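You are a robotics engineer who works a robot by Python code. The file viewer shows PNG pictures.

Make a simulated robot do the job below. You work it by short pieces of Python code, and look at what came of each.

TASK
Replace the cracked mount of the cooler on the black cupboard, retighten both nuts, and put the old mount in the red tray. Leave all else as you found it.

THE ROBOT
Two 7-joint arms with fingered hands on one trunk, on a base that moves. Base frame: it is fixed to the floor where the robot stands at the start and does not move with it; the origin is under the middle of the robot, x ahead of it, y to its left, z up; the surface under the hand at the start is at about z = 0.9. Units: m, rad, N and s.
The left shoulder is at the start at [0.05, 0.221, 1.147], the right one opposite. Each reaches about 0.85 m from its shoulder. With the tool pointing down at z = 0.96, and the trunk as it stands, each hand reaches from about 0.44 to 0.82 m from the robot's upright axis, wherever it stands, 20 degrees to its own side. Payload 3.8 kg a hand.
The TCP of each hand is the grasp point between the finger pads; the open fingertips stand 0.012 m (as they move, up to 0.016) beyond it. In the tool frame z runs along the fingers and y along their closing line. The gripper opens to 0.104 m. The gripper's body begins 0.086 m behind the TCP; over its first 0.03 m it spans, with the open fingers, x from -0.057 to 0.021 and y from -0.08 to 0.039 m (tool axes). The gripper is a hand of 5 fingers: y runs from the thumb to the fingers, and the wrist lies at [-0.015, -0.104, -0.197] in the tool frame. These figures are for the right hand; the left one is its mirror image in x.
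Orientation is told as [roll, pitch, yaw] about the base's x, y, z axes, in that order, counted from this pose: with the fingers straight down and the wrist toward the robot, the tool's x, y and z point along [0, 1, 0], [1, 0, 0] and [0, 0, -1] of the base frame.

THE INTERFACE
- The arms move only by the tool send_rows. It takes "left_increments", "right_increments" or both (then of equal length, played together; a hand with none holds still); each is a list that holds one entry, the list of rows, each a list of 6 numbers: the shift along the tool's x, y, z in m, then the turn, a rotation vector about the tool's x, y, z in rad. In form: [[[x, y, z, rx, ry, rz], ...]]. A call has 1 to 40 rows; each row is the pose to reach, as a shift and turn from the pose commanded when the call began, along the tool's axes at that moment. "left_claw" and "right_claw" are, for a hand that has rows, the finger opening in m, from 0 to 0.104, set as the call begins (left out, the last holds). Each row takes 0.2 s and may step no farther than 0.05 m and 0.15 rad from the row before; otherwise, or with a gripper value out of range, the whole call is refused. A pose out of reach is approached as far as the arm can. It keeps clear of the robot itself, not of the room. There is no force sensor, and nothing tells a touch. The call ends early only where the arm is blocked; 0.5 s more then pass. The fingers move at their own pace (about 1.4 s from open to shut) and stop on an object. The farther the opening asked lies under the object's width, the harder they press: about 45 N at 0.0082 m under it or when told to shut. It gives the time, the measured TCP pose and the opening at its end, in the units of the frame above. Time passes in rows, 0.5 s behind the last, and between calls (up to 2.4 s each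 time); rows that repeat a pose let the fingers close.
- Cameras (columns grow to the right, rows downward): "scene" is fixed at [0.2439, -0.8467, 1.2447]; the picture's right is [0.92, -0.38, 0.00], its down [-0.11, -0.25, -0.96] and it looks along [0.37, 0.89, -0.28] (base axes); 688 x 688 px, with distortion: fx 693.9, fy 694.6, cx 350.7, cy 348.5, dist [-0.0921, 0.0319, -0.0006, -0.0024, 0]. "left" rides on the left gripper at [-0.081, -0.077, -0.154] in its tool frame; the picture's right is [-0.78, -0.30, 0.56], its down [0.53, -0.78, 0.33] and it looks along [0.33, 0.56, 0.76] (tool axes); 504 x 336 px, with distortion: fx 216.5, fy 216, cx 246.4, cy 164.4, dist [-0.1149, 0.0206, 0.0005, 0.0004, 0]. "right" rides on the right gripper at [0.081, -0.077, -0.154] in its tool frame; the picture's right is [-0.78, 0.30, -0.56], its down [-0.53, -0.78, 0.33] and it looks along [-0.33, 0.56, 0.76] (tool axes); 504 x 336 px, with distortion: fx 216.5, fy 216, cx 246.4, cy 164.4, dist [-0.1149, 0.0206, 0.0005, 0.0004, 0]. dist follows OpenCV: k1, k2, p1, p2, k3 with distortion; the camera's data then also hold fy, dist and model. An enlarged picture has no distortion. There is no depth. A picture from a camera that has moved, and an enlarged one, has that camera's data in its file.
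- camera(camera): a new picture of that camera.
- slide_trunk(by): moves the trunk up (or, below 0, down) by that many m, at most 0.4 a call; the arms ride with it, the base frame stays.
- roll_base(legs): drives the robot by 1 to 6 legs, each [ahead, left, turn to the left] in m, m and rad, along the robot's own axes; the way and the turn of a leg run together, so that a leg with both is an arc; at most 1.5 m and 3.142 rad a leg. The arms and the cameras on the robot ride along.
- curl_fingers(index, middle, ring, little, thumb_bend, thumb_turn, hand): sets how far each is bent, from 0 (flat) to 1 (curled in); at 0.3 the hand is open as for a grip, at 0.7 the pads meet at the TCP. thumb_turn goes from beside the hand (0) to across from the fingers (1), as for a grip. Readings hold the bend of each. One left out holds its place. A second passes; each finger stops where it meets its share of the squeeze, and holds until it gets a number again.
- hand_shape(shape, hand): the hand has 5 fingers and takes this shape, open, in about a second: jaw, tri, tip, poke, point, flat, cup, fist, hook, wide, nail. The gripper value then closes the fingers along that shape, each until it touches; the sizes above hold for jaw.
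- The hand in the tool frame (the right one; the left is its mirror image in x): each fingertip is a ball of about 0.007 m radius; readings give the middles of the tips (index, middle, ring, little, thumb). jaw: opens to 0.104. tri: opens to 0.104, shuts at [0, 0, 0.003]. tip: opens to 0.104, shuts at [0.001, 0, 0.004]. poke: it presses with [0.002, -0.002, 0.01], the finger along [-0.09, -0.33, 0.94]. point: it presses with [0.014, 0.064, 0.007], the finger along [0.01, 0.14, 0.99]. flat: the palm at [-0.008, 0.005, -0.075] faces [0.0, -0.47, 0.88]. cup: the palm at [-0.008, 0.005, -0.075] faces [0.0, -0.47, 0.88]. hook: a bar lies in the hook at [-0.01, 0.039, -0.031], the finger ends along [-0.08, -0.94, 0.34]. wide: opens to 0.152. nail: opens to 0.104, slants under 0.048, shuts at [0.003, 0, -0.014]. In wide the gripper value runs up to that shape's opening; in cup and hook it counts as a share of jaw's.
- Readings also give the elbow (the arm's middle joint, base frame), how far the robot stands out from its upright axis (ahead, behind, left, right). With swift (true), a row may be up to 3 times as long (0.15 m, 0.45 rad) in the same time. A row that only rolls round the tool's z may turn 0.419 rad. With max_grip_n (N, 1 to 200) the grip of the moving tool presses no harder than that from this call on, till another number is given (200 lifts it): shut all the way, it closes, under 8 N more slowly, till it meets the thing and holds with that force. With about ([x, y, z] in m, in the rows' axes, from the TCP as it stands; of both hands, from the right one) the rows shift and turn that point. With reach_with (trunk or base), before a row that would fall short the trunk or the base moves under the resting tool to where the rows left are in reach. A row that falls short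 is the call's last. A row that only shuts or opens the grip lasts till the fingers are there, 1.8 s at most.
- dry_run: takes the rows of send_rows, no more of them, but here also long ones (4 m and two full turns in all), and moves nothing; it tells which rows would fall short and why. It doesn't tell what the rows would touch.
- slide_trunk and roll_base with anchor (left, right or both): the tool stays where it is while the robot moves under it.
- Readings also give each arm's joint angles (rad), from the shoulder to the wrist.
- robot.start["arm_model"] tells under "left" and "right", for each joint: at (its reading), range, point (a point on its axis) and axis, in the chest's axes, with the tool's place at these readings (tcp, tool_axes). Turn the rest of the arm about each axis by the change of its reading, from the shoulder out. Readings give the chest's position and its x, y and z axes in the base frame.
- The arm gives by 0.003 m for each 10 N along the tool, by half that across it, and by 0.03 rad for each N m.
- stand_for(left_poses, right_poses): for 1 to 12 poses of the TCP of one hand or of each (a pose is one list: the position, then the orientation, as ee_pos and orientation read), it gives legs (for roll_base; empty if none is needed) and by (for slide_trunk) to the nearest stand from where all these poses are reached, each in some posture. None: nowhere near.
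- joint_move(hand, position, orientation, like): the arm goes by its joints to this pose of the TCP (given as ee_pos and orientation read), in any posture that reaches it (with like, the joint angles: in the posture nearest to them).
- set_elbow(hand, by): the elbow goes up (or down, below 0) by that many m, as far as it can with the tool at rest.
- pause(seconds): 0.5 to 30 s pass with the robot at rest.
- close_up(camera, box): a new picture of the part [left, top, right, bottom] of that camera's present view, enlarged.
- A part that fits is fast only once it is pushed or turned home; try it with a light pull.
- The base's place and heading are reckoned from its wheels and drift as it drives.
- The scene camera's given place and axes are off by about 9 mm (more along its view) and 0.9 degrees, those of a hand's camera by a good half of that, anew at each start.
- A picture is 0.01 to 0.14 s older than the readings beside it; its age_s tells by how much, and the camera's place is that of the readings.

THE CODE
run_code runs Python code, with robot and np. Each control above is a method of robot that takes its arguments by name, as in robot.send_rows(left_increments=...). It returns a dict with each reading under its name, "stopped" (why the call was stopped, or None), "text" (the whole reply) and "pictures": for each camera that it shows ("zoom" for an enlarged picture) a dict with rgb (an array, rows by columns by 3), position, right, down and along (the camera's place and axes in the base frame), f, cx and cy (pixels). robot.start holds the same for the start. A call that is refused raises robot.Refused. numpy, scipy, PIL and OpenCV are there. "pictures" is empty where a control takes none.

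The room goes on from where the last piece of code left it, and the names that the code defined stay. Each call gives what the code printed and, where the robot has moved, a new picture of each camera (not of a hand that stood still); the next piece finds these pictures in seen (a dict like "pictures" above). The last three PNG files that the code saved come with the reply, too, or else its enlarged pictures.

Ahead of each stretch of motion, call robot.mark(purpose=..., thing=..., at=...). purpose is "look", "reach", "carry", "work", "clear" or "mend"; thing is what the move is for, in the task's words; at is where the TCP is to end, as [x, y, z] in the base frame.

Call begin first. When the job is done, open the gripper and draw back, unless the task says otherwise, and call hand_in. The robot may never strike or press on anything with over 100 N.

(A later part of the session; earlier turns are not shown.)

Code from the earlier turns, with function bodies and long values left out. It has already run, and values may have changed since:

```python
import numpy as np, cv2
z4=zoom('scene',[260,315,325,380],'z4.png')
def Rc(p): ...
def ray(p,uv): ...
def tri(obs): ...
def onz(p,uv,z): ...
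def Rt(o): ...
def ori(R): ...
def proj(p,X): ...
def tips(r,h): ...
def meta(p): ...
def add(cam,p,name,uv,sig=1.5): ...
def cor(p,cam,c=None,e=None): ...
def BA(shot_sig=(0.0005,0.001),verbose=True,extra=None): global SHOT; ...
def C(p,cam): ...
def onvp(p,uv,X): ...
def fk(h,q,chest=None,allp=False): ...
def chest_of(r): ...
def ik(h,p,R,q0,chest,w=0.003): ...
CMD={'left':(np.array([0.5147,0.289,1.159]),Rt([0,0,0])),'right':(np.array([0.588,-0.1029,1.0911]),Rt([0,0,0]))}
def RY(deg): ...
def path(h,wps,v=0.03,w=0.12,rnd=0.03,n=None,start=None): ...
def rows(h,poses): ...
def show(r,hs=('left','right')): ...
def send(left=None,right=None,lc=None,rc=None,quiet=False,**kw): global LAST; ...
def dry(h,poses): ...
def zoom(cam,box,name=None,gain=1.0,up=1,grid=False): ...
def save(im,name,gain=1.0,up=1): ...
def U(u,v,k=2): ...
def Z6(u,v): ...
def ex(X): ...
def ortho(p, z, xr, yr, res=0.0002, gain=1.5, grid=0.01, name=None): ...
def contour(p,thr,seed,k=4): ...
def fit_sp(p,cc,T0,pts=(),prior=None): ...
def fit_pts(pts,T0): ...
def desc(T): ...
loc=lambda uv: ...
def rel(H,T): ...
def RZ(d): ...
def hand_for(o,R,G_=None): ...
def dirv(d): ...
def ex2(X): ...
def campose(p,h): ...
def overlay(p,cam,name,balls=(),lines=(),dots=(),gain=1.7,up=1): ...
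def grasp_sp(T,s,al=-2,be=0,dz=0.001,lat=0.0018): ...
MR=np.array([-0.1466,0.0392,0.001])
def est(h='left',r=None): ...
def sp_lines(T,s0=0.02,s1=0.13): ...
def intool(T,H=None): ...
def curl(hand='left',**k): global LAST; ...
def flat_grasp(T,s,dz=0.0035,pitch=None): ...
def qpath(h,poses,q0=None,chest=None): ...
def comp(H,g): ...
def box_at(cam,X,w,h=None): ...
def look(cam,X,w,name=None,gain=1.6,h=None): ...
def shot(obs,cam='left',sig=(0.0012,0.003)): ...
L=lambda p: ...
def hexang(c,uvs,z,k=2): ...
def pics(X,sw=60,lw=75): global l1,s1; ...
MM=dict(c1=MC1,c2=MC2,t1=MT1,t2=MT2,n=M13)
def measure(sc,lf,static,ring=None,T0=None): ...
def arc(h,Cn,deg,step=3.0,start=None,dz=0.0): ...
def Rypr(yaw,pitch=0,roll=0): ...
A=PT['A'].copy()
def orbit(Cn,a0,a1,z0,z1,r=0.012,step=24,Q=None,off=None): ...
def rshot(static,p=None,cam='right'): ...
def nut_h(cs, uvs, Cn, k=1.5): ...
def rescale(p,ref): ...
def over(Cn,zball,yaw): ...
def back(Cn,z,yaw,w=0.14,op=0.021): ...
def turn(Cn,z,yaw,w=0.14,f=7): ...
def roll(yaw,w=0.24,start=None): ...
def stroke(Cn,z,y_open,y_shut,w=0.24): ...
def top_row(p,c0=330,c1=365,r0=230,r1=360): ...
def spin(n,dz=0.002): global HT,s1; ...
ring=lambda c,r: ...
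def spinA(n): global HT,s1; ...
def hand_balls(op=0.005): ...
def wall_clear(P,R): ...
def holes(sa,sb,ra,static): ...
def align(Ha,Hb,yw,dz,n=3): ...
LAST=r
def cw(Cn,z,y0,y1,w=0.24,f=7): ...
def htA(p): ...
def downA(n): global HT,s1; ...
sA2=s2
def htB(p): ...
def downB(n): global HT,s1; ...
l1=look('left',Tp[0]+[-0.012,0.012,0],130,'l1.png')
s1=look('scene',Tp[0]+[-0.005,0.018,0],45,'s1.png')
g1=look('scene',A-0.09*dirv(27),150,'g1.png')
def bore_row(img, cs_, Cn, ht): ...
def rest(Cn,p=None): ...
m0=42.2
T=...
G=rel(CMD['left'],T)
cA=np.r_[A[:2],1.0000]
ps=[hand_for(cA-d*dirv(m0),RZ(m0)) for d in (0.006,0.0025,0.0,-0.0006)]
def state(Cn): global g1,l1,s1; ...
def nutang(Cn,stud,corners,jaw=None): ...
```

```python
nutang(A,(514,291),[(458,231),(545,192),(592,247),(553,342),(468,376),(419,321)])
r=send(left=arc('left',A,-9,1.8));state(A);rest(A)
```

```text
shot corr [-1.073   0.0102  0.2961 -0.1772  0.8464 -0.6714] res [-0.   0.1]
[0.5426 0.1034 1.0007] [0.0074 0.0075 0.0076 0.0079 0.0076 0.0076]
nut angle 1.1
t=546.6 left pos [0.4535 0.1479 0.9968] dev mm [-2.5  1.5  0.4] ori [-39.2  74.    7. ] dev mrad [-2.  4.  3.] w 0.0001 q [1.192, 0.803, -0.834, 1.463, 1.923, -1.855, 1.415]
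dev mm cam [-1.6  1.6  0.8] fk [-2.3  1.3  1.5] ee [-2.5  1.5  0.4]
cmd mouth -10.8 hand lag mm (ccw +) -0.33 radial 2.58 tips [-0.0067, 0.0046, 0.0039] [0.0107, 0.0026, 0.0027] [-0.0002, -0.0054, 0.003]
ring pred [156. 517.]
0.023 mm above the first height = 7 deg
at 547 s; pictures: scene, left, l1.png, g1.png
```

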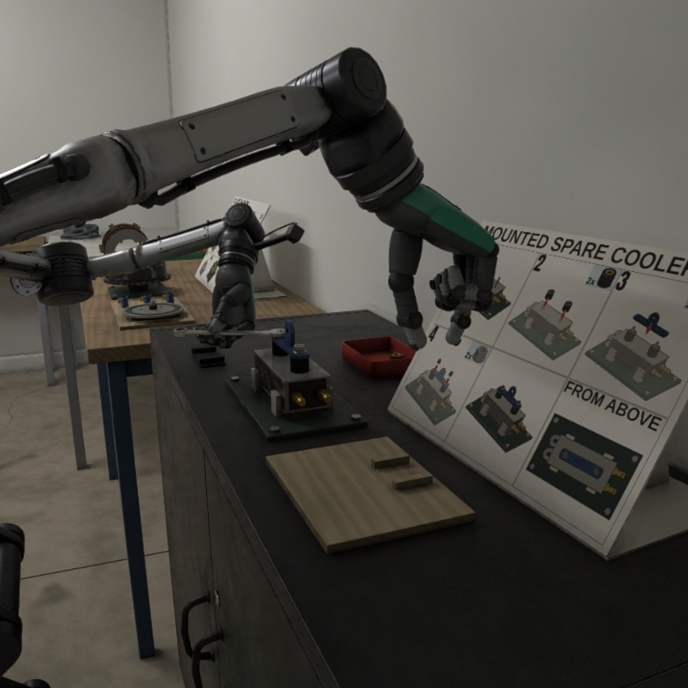

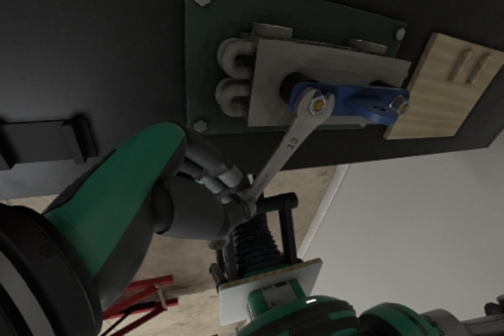

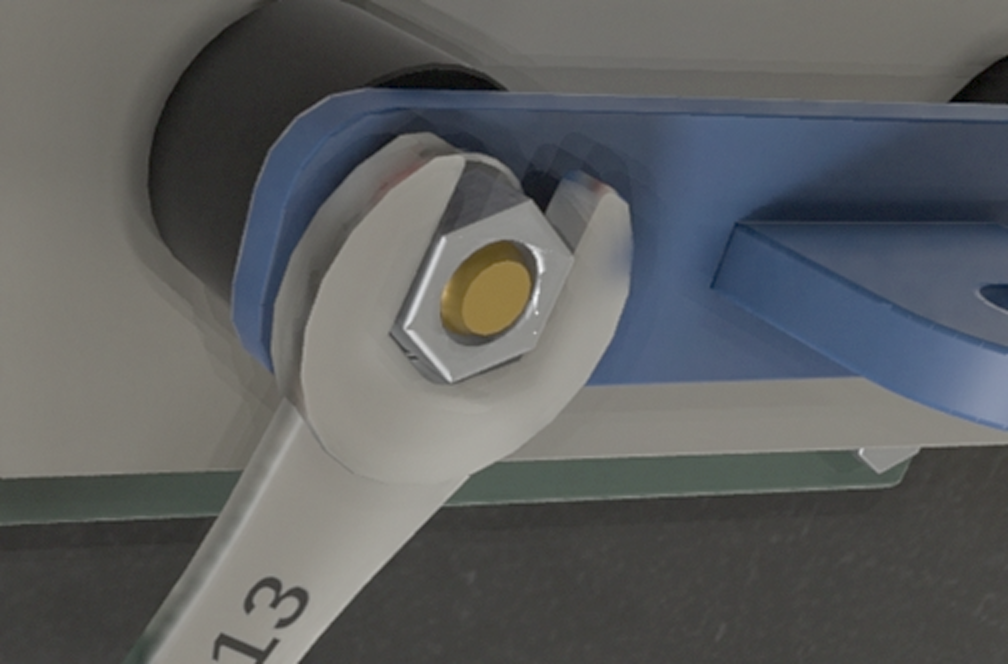

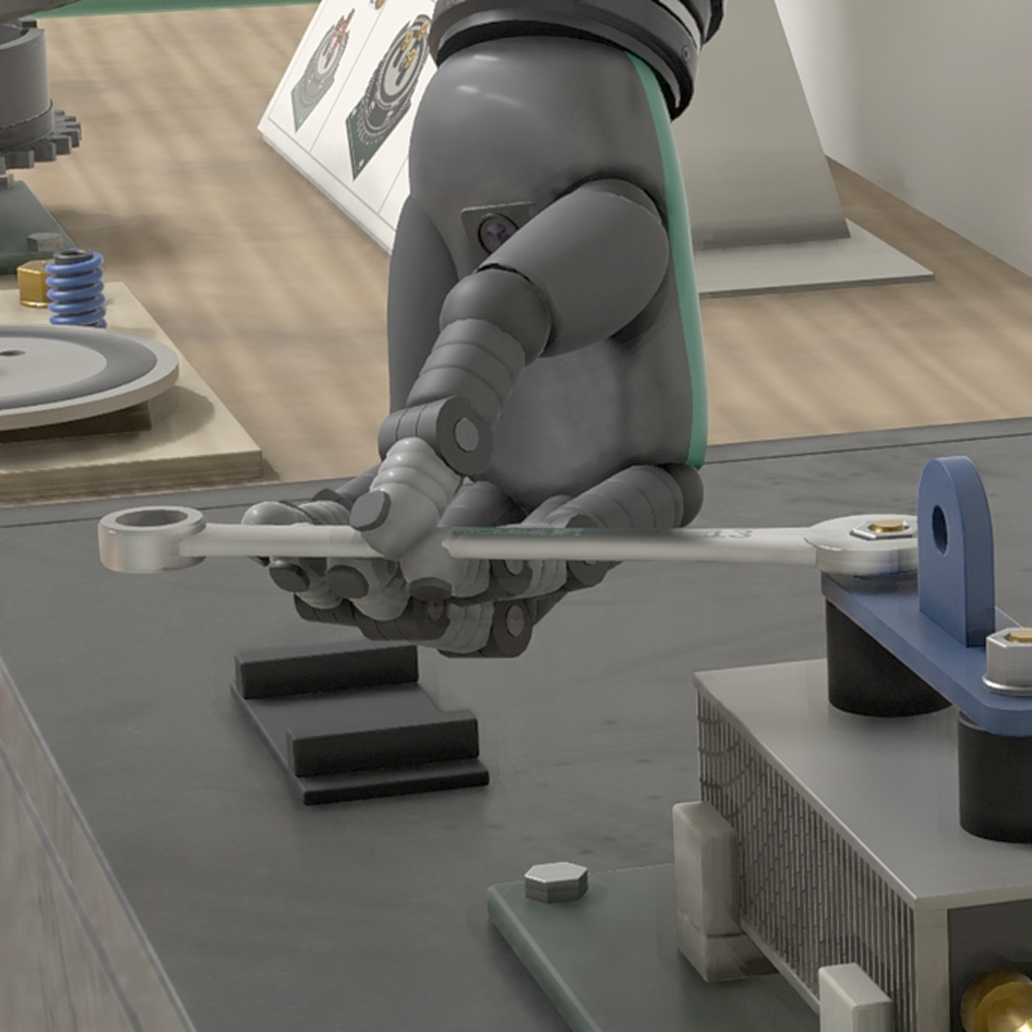

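```python
nutang(A,(496,296),[(441,236),(528,197),(575,253),(535,347),(451,381),(402,326)])
r=send(left=arc('left',A,-7,1.4));state(A);rest(A)
```

```text
shot corr [-0.1141 -0.5289  0.4725 -0.6673  0.2257  0.0915] res [0.1 0. ]
[0.5426 0.1033 1.0007] [0.0075 0.0076 0.0077 0.0079 0.0076 0.0077]
nut angle -7.6
t=547.9 left pos [0.4607 0.1581 0.997 ] dev mm [-1.3  1.5  0.6] ori [-38.7  74.1   0.3] dev mrad [ 1.  5. -1.] w 0.0001 q [1.339, 0.775, -1.009, 1.33, 1.977, -1.904, 1.25]
dev mm cam [-0.3  1.7  0.6] fk [-1.8  1.8  1. ] ee [-1.3  1.5  0.6]
cmd mouth -17.8 hand lag mm (ccw +) -0.75 radial 1.86 tips [-0.007, 0.0039, 0.0031] [0.0107, 0.0026, 0.0027] [-0.0002, -0.0054, 0.003]
ring pred [171. 509.]
-0.037 mm above the first height = -11 deg
at 548 s; pictures: scene, left, l1.png, g1.png
```

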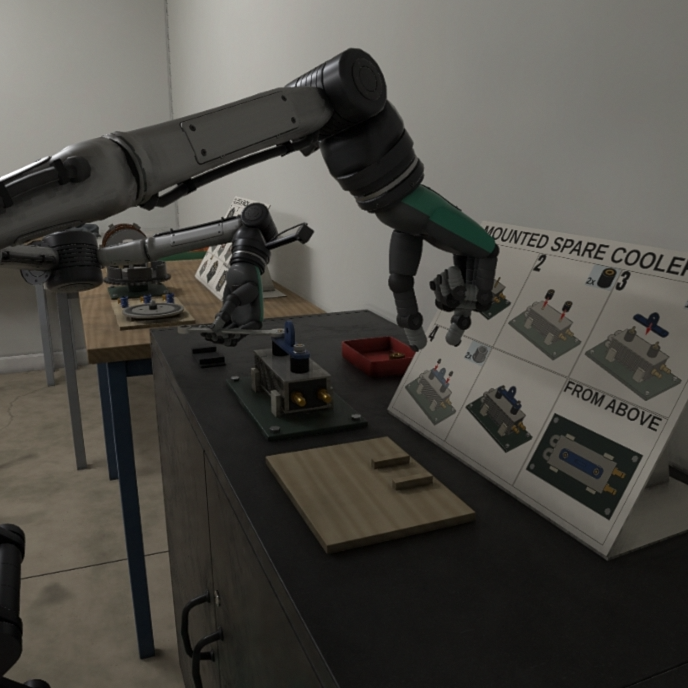

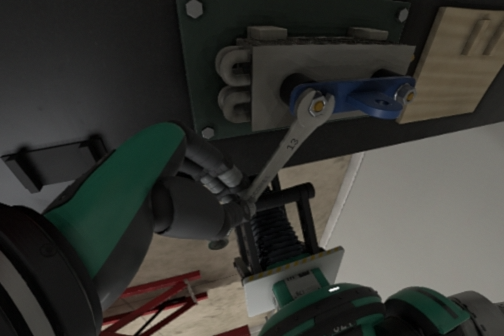

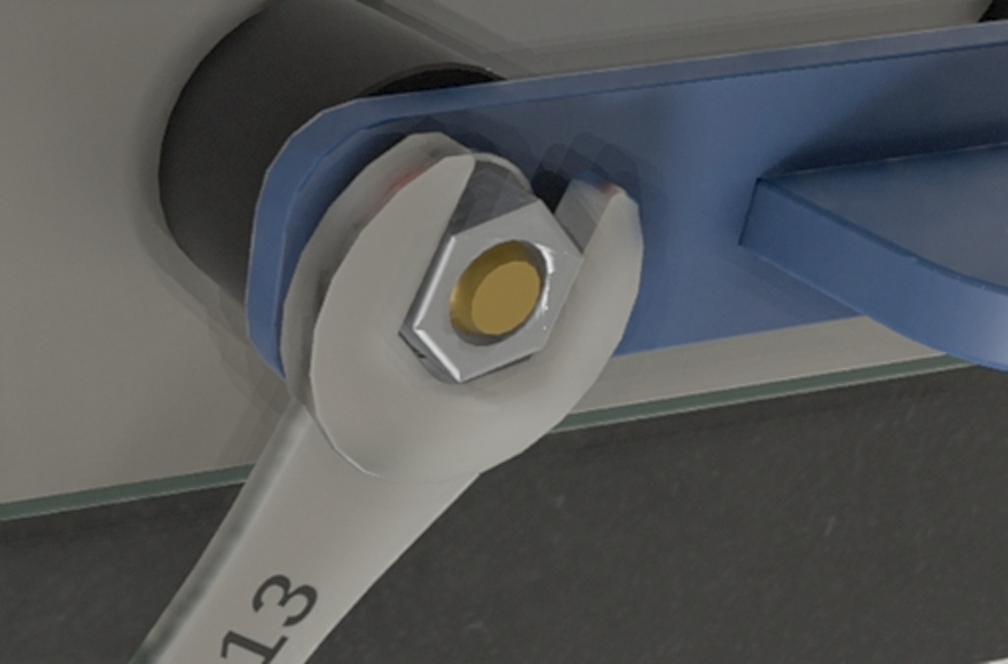

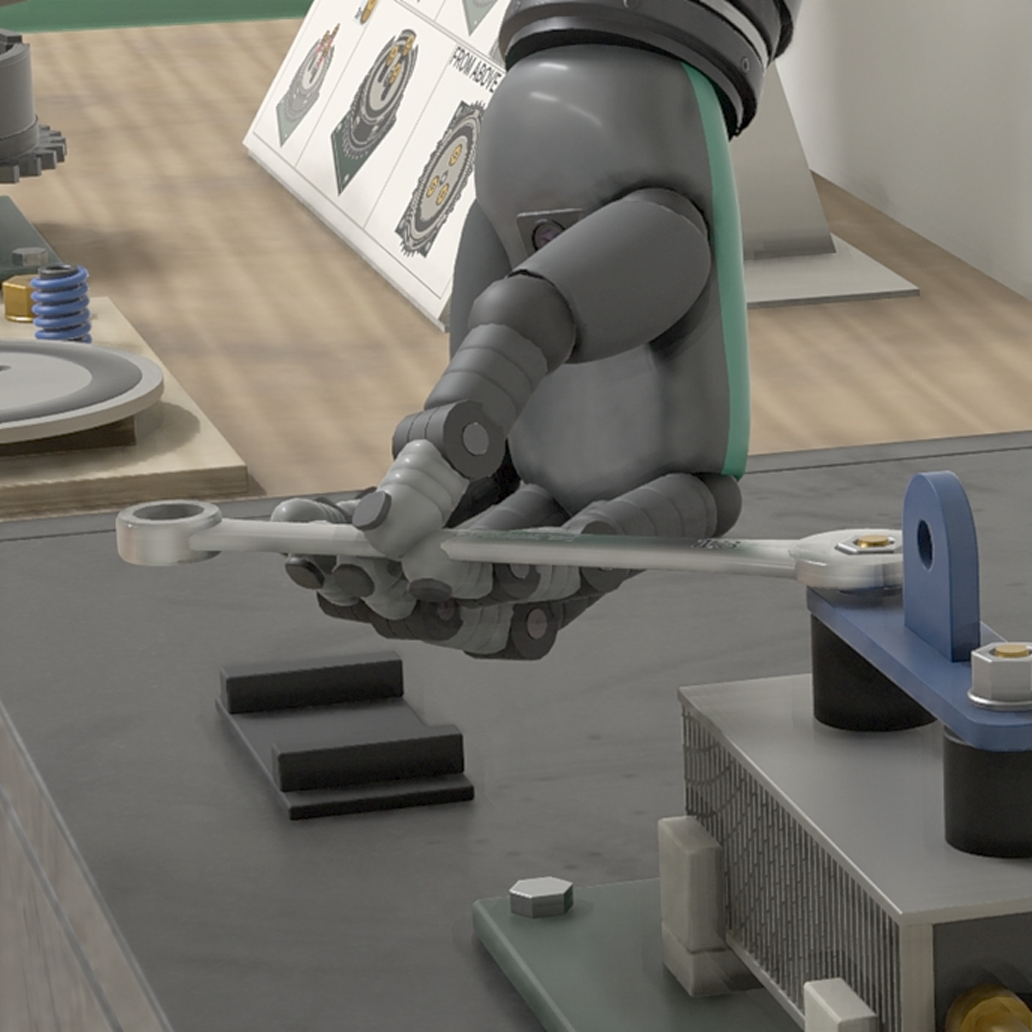

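```python
nutang(A,(505,296),[(450,236),(537,197),(584,253),(544,347),(459,381),(411,326)])
dry('left',arc('left',A,-40,4))
r=send(left=arc('left',A,-7,1.4));state(A);rest(A)
```

```text
shot corr [-0.4166 -0.227   0.3823 -0.3746  0.4492 -0.1414] res [0.  0.1]
[0.5427 0.1033 1.0007] [0.0075 0.0076 0.0077 0.0079 0.0077 0.0076]
nut angle -15.0
left hand would fall short: row 8, 9, 10 (row 8: joint 6 at its end (1 is at the shoulder); short by 0.003 m and 0.035 rad; no clear posture reaches the last pose from here; it does with the base 0.1 m ahead and 0.0 to the left; it does with the tool turned by [0.07, -0.436, -0.297] rad about the base axes; with reach_with the robot looks for a place from which the rows are in reach)
left fingertips at the last pose, as now bent (base frame): [[0.512, 0.189, 0.993], [0.513, 0.207, 0.991], [0.517, 0.223, 0.99], [0.529, 0.239, 0.991], [0.51, 0.198, 1.001]]
t=549.3 left pos [0.4671 0.1682 0.9963] dev mm [-2.   2.1 -0.1] ori [-38.9  74.3  -6.6] dev mrad [1. 9. 4.] w 0.0001 q [1.463, 0.724, -1.176, 1.192, 2.021, -1.948, 1.08]
dev mm cam [-0.5  1.2 -0.4] fk [-2.   1.4  1. ] ee [-2.   2.1 -0.1]
cmd mouth -24.8 hand lag mm (ccw +) -0.22 radial 2.17 tips [-0.0076, 0.0033, 0.0041] [0.0107, 0.0026, 0.0027] [-0.0018, -0.0046, 0.0028]
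ring pred [196. 496.]
-0.080 mm above the first height = -23 deg
at 549 s; pictures: scene, left, l1.png, g1.png
```

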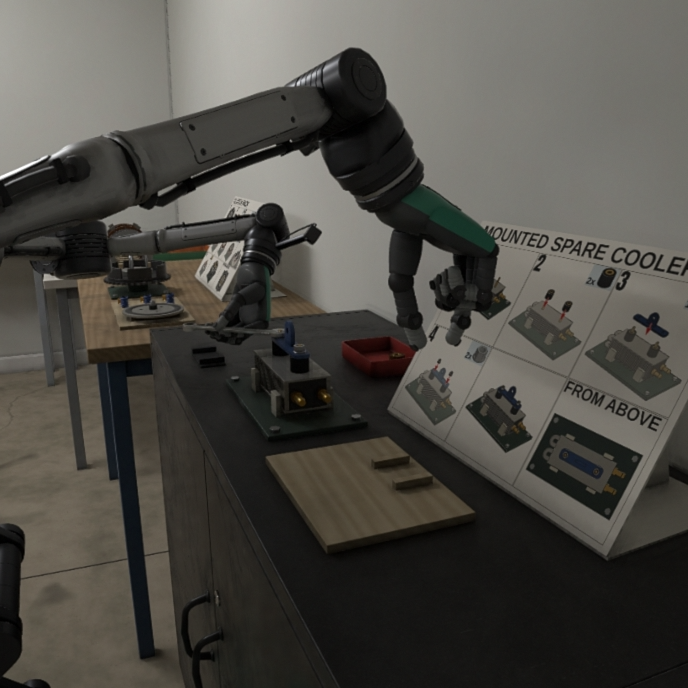

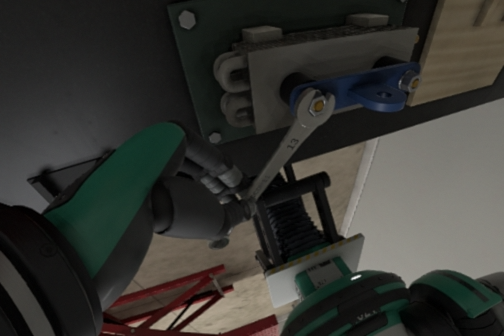

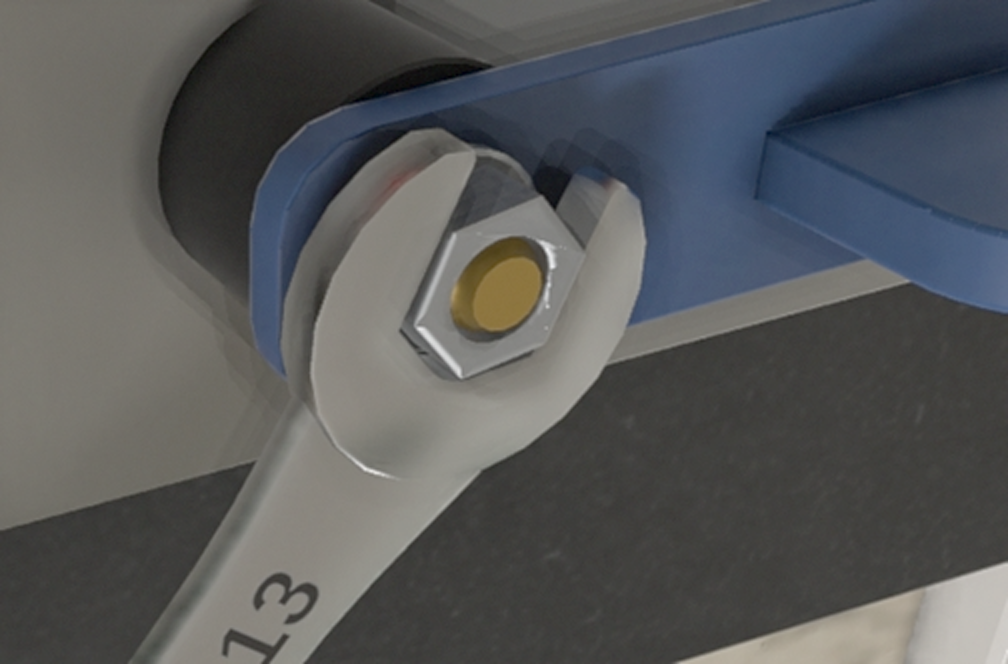

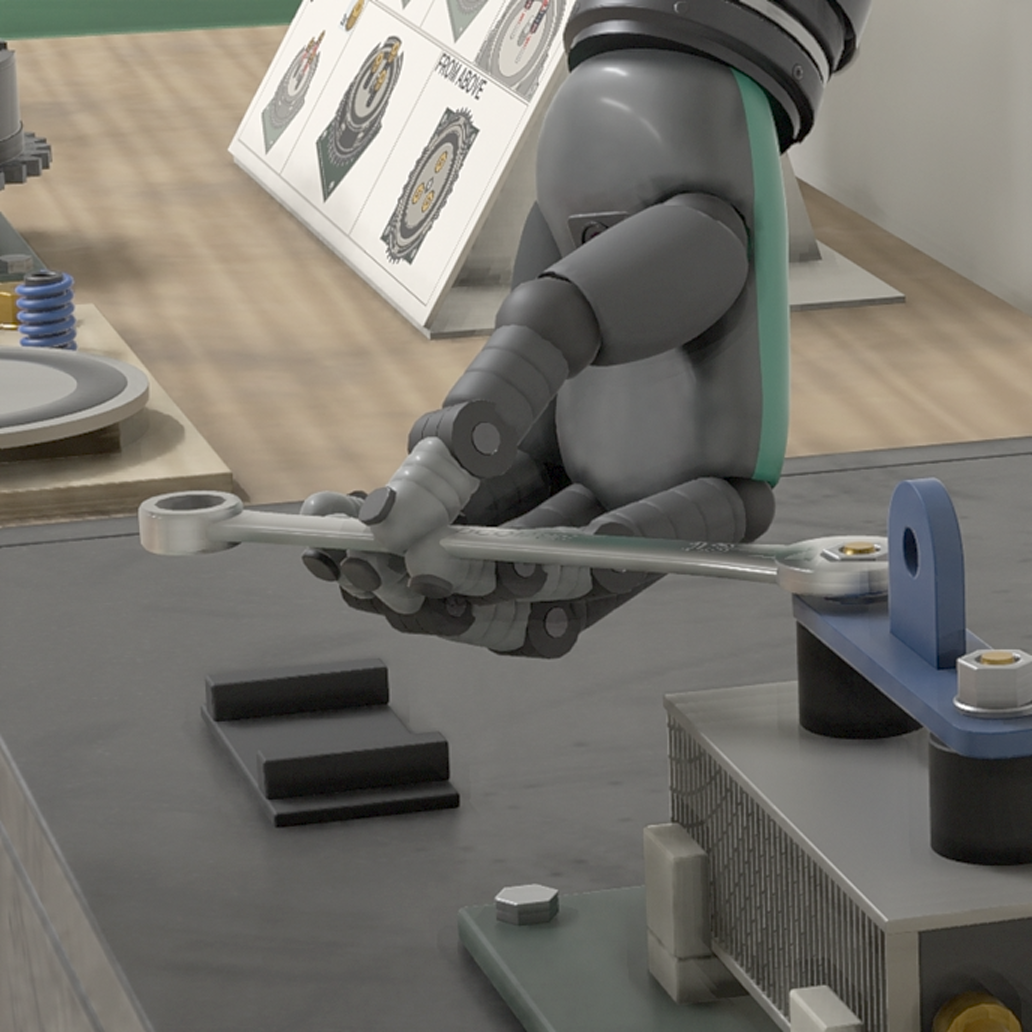

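```python
nutang(A,(506,292),[(451,233),(538,194),(585,250),(545,344),(460,378),(412,323)])
sA=look('scene',A,60);ref=rescale(z4,sA)
def side(ims,box,k=6,name='cmp.png'):
    x0,y0,x1,y1=box;save(np.hstack([cv2.resize(x[y0:y1,x0:x1],None,fx=k,fy=k,interpolation=cv2.INTER_CUBIC) for x in ims]),name,1.6,1)
side([sA['rgb'],ref,sA2['rgb']],(290,330,400,400),5)
side([sA['rgb'],ref],(230,320,410,500),4,'cmp2.png')
```

```text
shot corr [-0.7728 -0.1391  0.5573 -0.3773  0.8049 -0.3223] res [0.  0.1]
[0.5426 0.1033 1.0007] [0.0075 0.0076 0.0076 0.0078 0.0076 0.0076]
nut angle -21.9
at 549 s; pictures: cmp.png, cmp2.png
```

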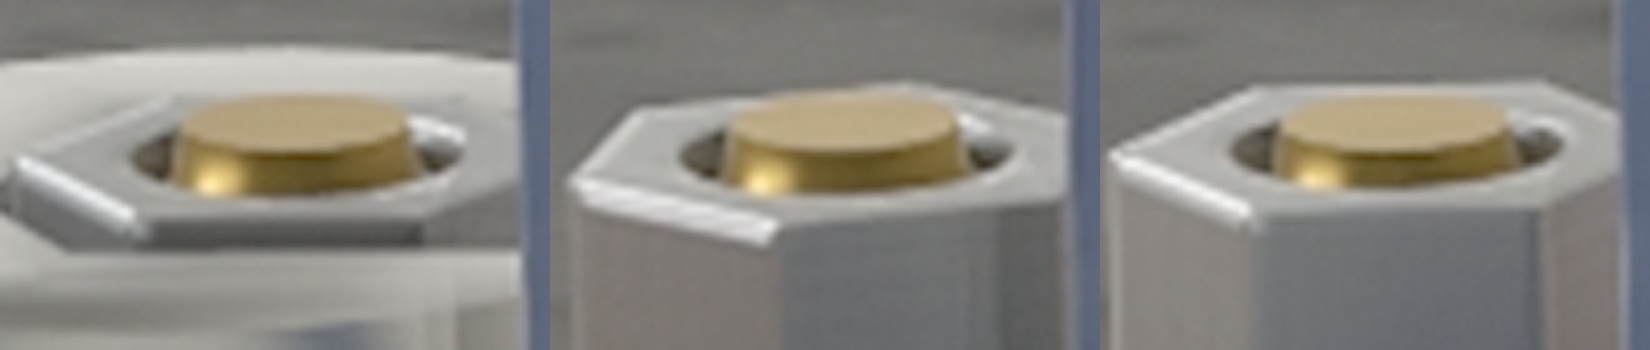

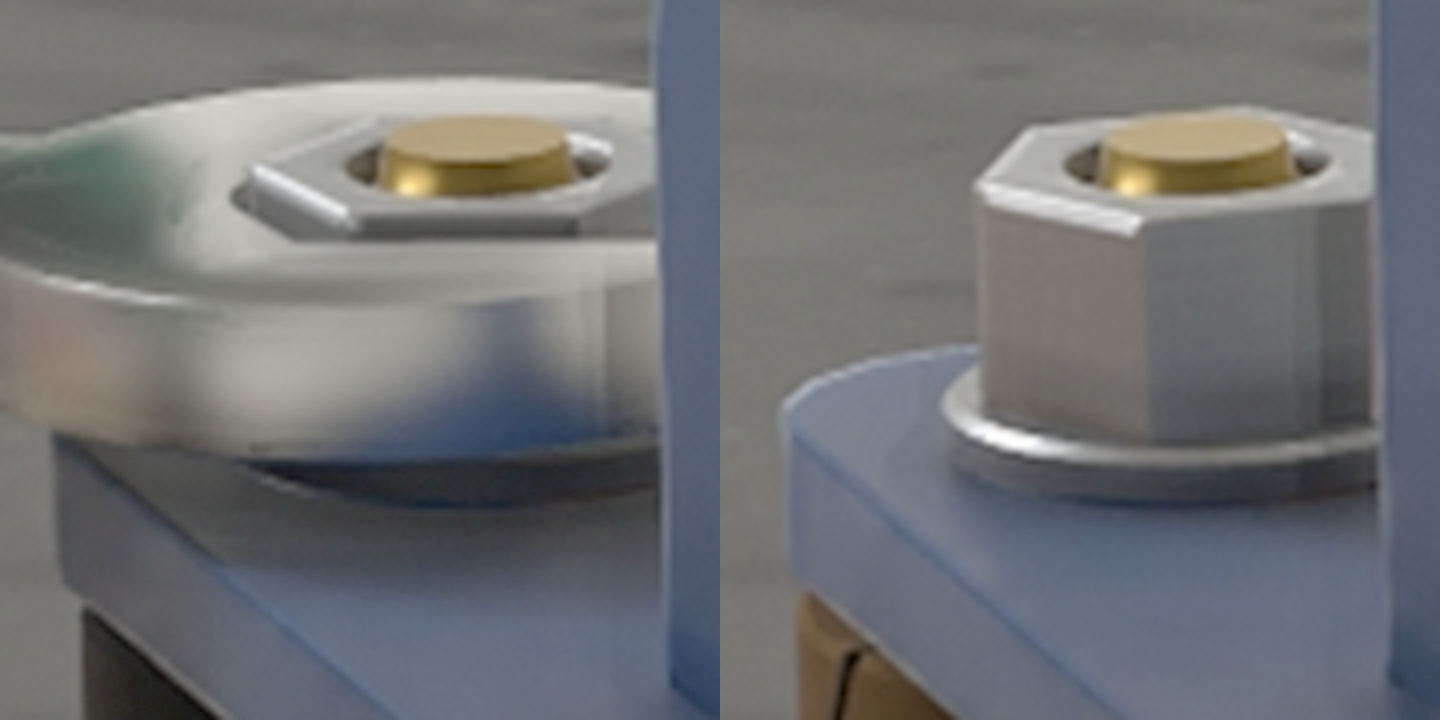

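```python
r=send(left=arc('left',A,-8,1.6));state(A);rest(A)
```

```text
t=550.7 left pos [0.477  0.1785 0.9973] dev mm [-1.5  2.8  0.9] ori [-39.6  73.7 -15.5] dev mrad [-4.  0.  0.] w 0.0001 q [1.59, 0.637, -1.368, 1.021, 2.065, -1.997, 0.867]
dev mm cam [-0.   1.   1.5] fk [-2.   1.5  0.8] ee [-1.5  2.8  0.9]
cmd mouth -32.8 hand lag mm (ccw +) -0.28 radial 2.14 tips [-0.0076, 0.0033, 0.0041] [0.0107, 0.0026, 0.0027] [-0.0018, -0.0046, 0.0028]
ring pred [221. 489.]
-0.093 mm above the first height = -27 deg
at 551 s; pictures: scene, left, l1.png, g1.png
```

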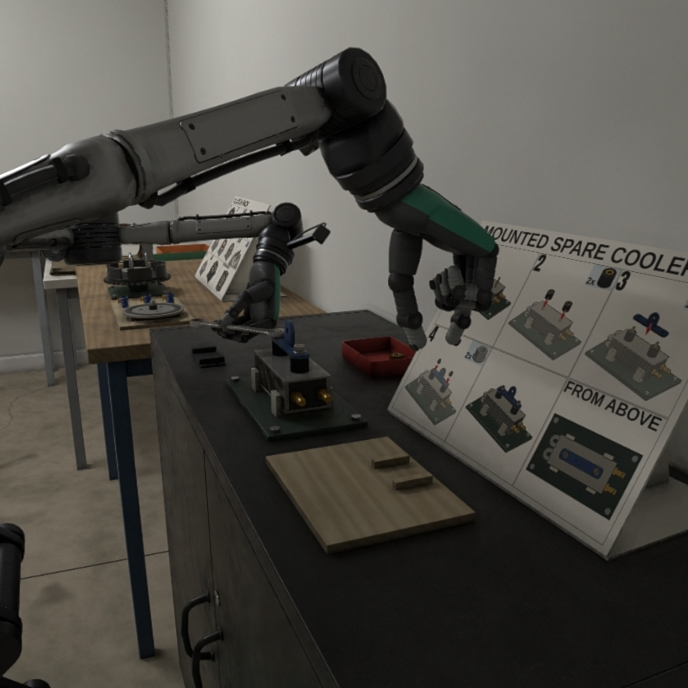

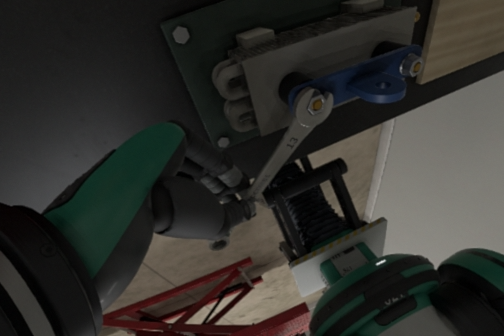

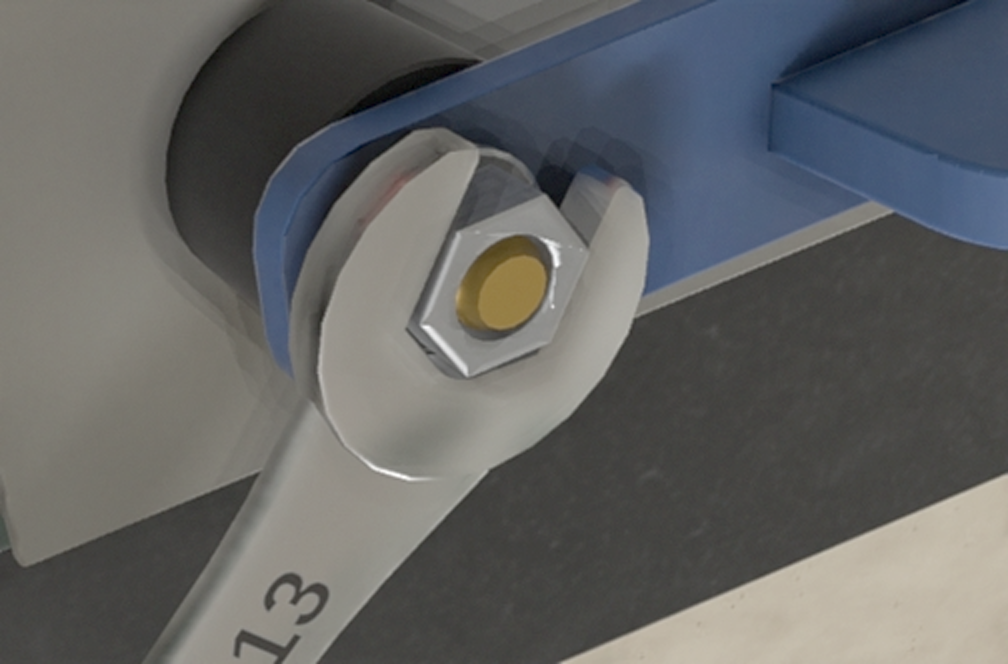

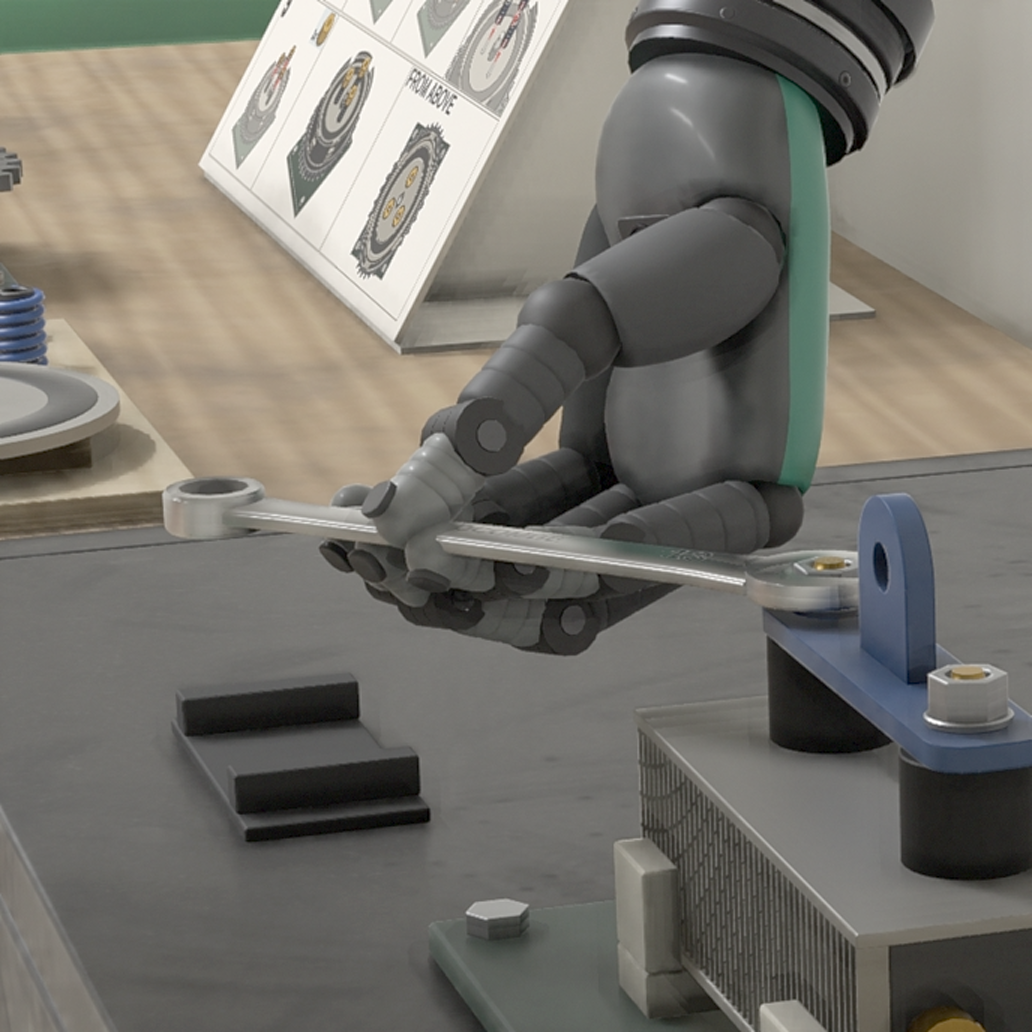

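```python
nutang(A,(512,291),[(457,232),(544,193),(590,248),(551,342),(467,376),(419,322)])
sA3=look('scene',A,60)
side([sA3['rgb'],sA2['rgb'],rescale(z4,sA3)],(230,330,410,580),3,'cmp2.png')
side([sA3['rgb'],sA2['rgb']],(380,230,540,570),3,'cmp.png')
def shift(a,b,box):
    x0,y0,x1,y1=box;f=lambda im:cv2.GaussianBlur(im[y0:y1,x0:x1,2].astype(np.float32)-im[y0:y1,x0:x1,0].astype(np.float32),(0,0),1)
    M=np.eye(2,3,dtype=np.float32);cv2.findTransformECC(f(a),f(b),M,cv2.MOTION_TRANSLATION);return M[:,2]
print('lug',shift(sA2['rgb'],sA3['rgb'],(400,235,520,330)),'near end',shift(sA2['rgb'],sA3['rgb'],(470,620,686,686)))
```

```text
shot corr [-0.8362  0.4312  0.3067  0.1866  0.7737 -0.5791] res [-0.   0.1]
[0.5427 0.1033 1.0007] [0.0074 0.0076 0.0076 0.0078 0.0076 0.0076]
nut angle -29.9
lug [-0.3428  0.2653] near end [-1.0661  3.0027]
at 551 s; pictures: cmp2.png, cmp.png
```

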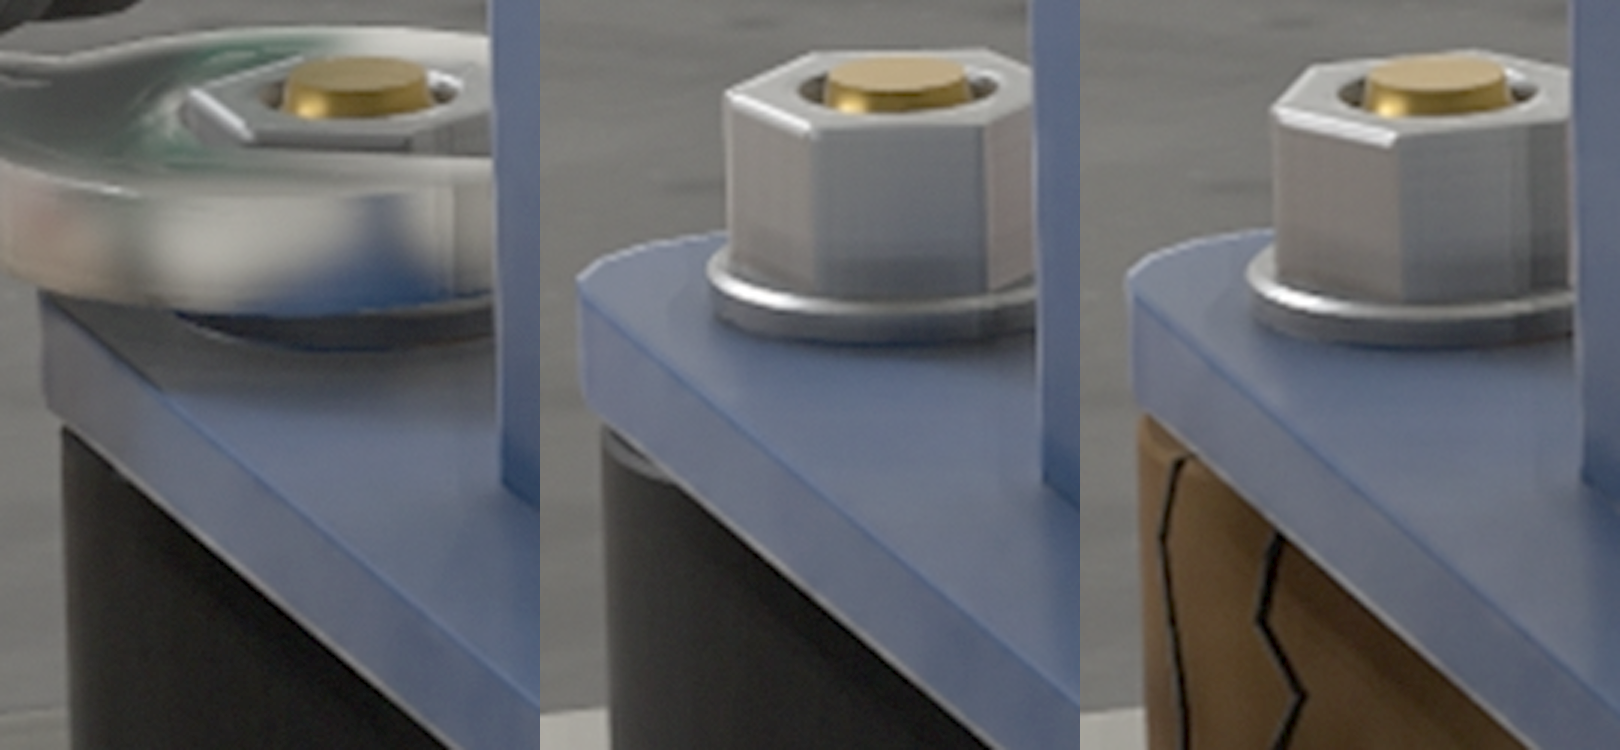

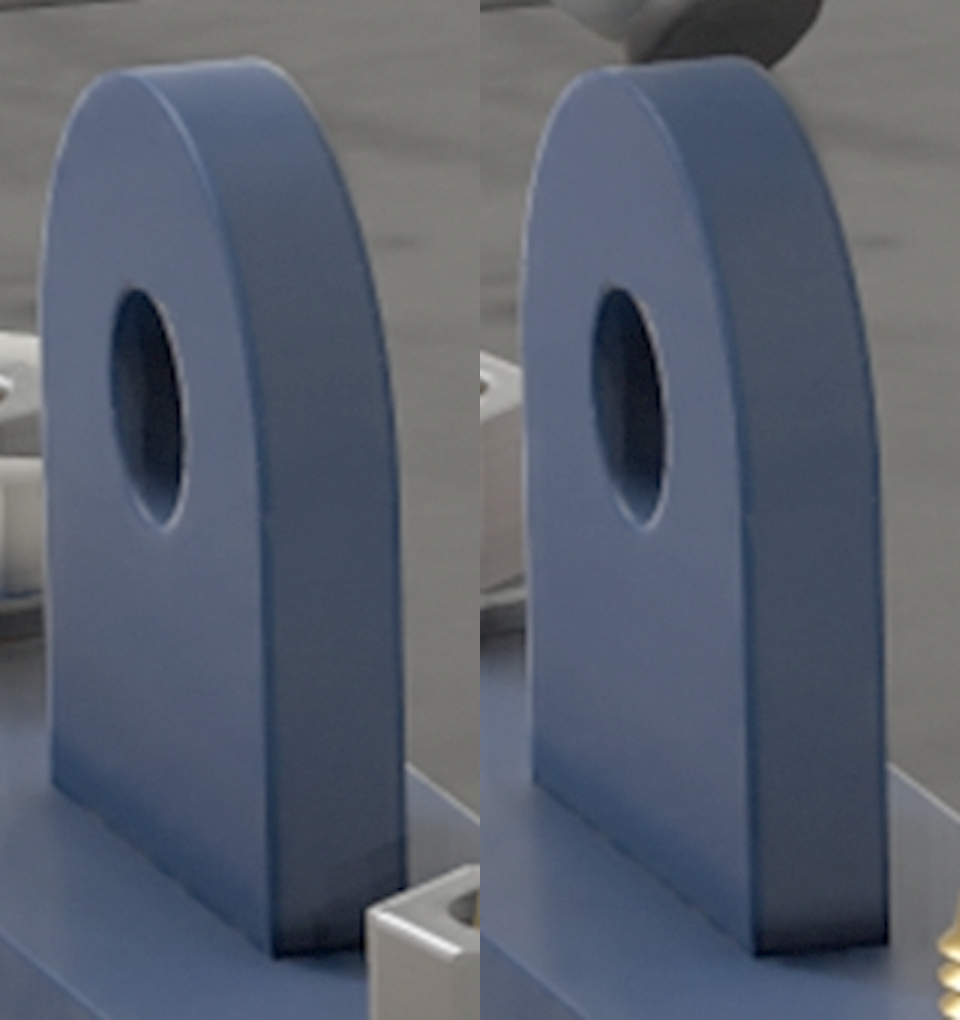

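```python
r=send(left=arc('left',A,-10,1.7));state(A);rest(A)
```

```text
t=552.3 left pos [0.4904 0.1878 0.9962] dev mm [-1.7  2.1 -0.2] ori [-39.1  73.8 -24.8] dev mrad [-1.  1.  4.] w 0.0001 q [1.773, 0.464, -1.782, 0.754, 2.241, -2.023, 0.536]
dev mm cam [-1.7  0.8  0.4] fk [-2.1  1.6 -0.1] ee [-1.7  2.1 -0.2]
cmd mouth -42.8 hand lag mm (ccw +) 0.78 radial 2.26 tips [-0.0076, 0.0033, 0.0041] [0.0107, 0.0026, 0.0027] [-0.0018, -0.0046, 0.0028]
ring pred [266. 472.]
-0.123 mm above the first height = -35 deg
at 552 s; pictures: scene, left, l1.png, g1.png
```

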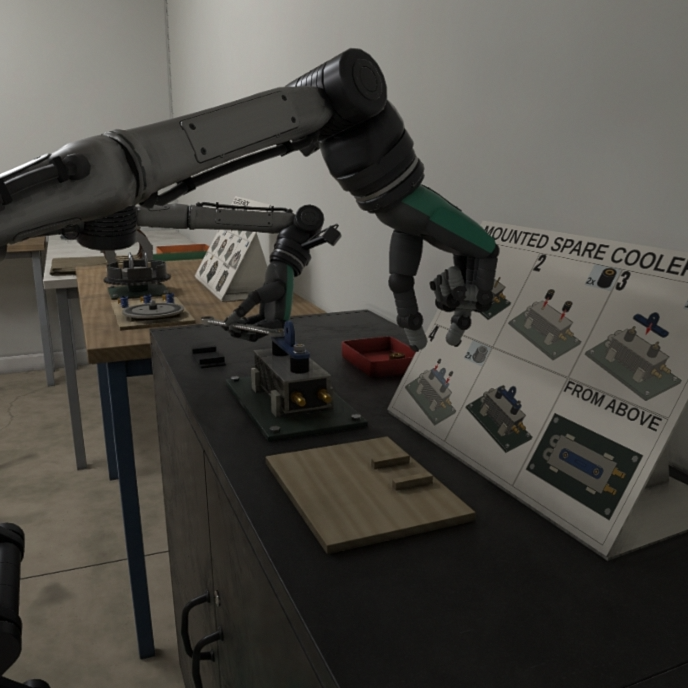

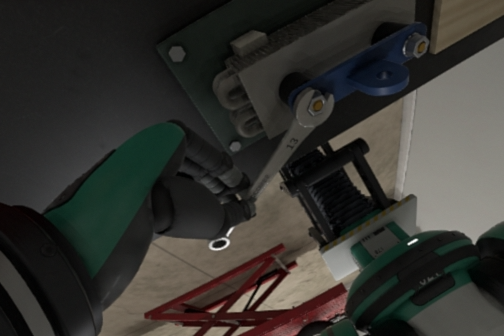

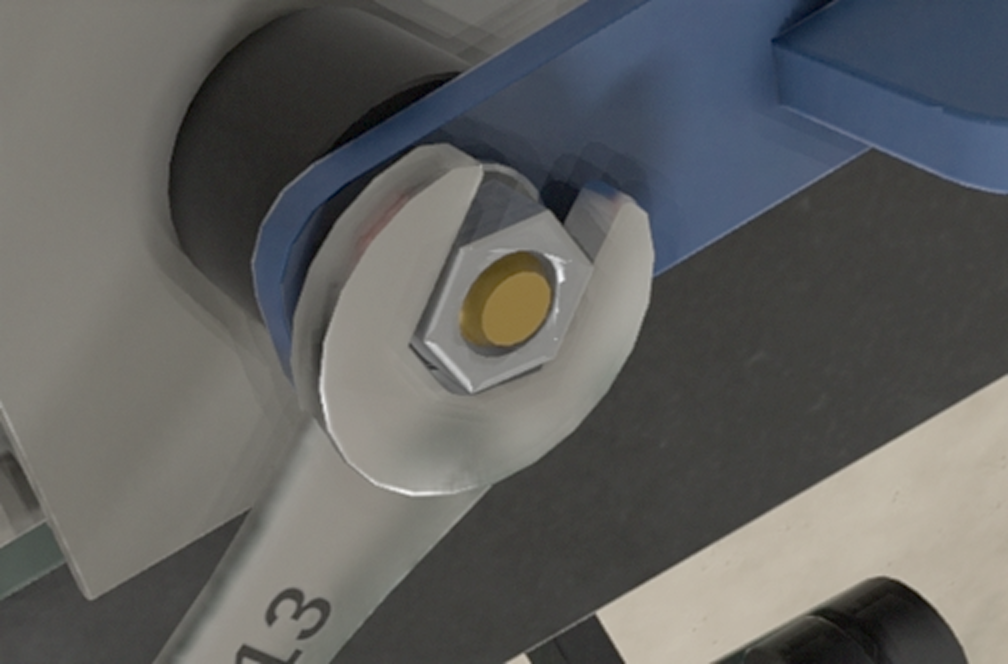

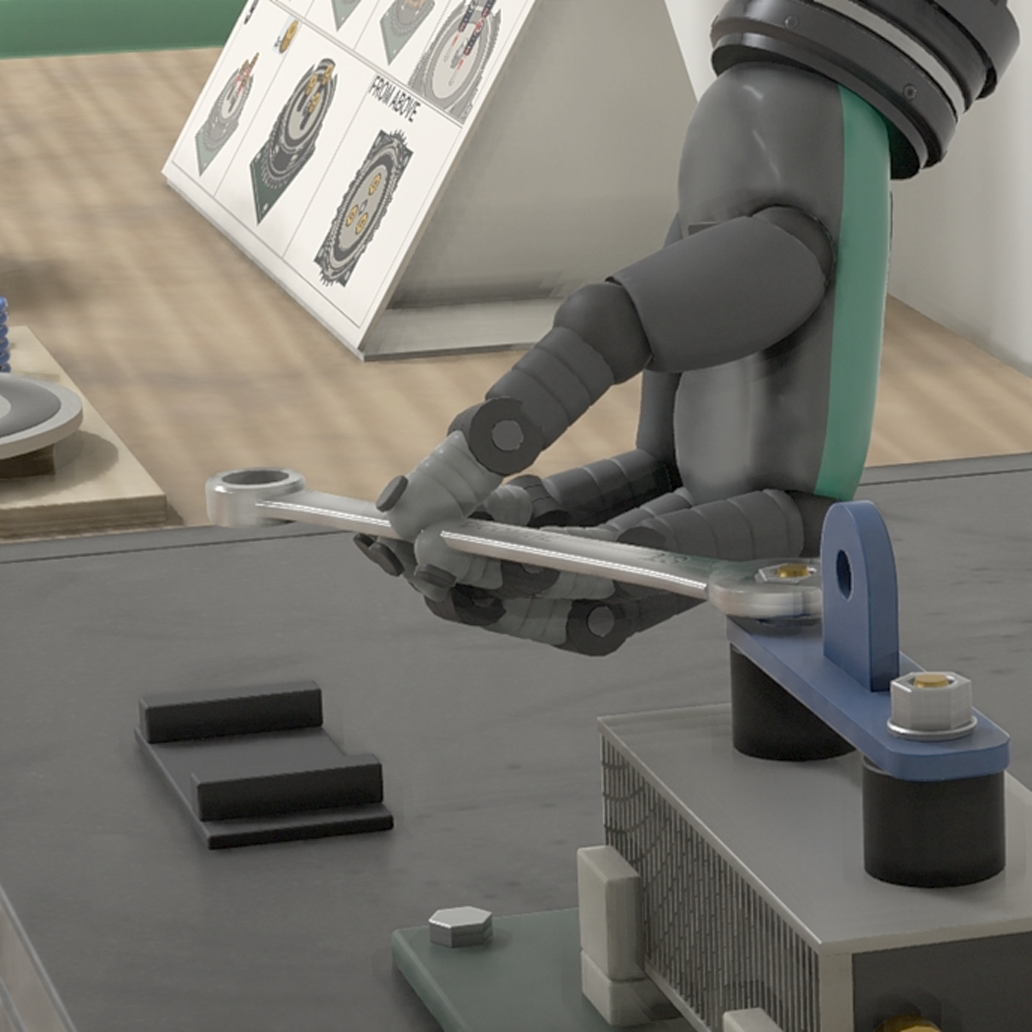

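```python
a=nutang(A,(517,307),[(461,248),(548,208),(594,264),(555,358),(471,392),(423,338)]);a=(a%60)-60;print(a)
Hn=arc('left',A,2.5,2.5)[-1]
Tp=comp(Hn,G);out=[Hn]+[(Hn[0]-d*dirv(a),Hn[1]) for d in (0.002,0.007,0.013,0.018,0.020)]
m0=a+60
H0=hand_for(np.r_[A[:2],1.0008]-0.020*dirv(m0),RZ(m0))
sw=arc('left',A,1,1,start=out[-1]);n=10
sw=[];
for t in (np.cumsum([.45,.85,1,1,1,1,1,1,.85,.45])/8.6):
    m=a+60*t;sw.append(hand_for(np.r_[A[:2],1.0+0.0008*t]-(0.020+0.002*np.sin(np.pi*t))*dirv(m),RZ(m)))
print(np.round([comp(h,G)[0] for h in out+sw],4))
robot.mark(purpose='work',thing='reset the spanner on the left nut',at=list(H0[0]))
r=send(left=out+sw);pics(A-0.008*dirv(m0),60,100);rest(A)
```

```text
shot corr [ 0.1584  0.1145 -0.174   0.1425 -0.2134 -0.0107] res [-0. -0.]
[0.5427 0.1033 1.0007] [0.0074 0.0076 0.0075 0.0077 0.0076 0.0075]
nut angle 20.4
-39.575923300859095
[[0.543  0.1027 1.    ]
 [0.5415 0.104  1.    ]
 [0.5376 0.1072 1.    ]
 [0.533  0.111  1.    ]
 [0.5292 0.1142 1.    ]
 [0.5276 0.1155 1.    ]
 [0.5262 0.1152 1.    ]
 [0.5246 0.1138 1.0001]
 [0.5229 0.1117 1.0002]
 [0.5216 0.1094 1.0003]
 [0.5209 0.1068 1.0004]
 [0.5207 0.1041 1.0005]
 [0.5211 0.1015 1.0006]
 [0.5221 0.099  1.0007]
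 [0.5232 0.0971 1.0008]
 [0.5238 0.0962 1.0008]]
t=556.0 left pos [0.426  0.0894 0.9963] dev mm [-0.8  1.3 -0.9] ori [-40.1  73.9  37.2] dev mrad [-5. -3. -0.] w 0.0001 q [1.953, 1.192, -1.876, 2.028, 2.213, -0.99, 1.869]
predicted scene [[322.0, 556.0], [417.0, 585.0], [449.0, 527.0], [552.0, 557.0], [68.0, 620.0]]
predicted left [[315.0, 554.0], [452.0, 578.0], [392.0, 366.0], [544.0, 399.0], [179.0, 860.0]]
-0.021 mm above the first height = -6 deg
at 556 s; pictures: scene, left, s1.png, l1.png
```

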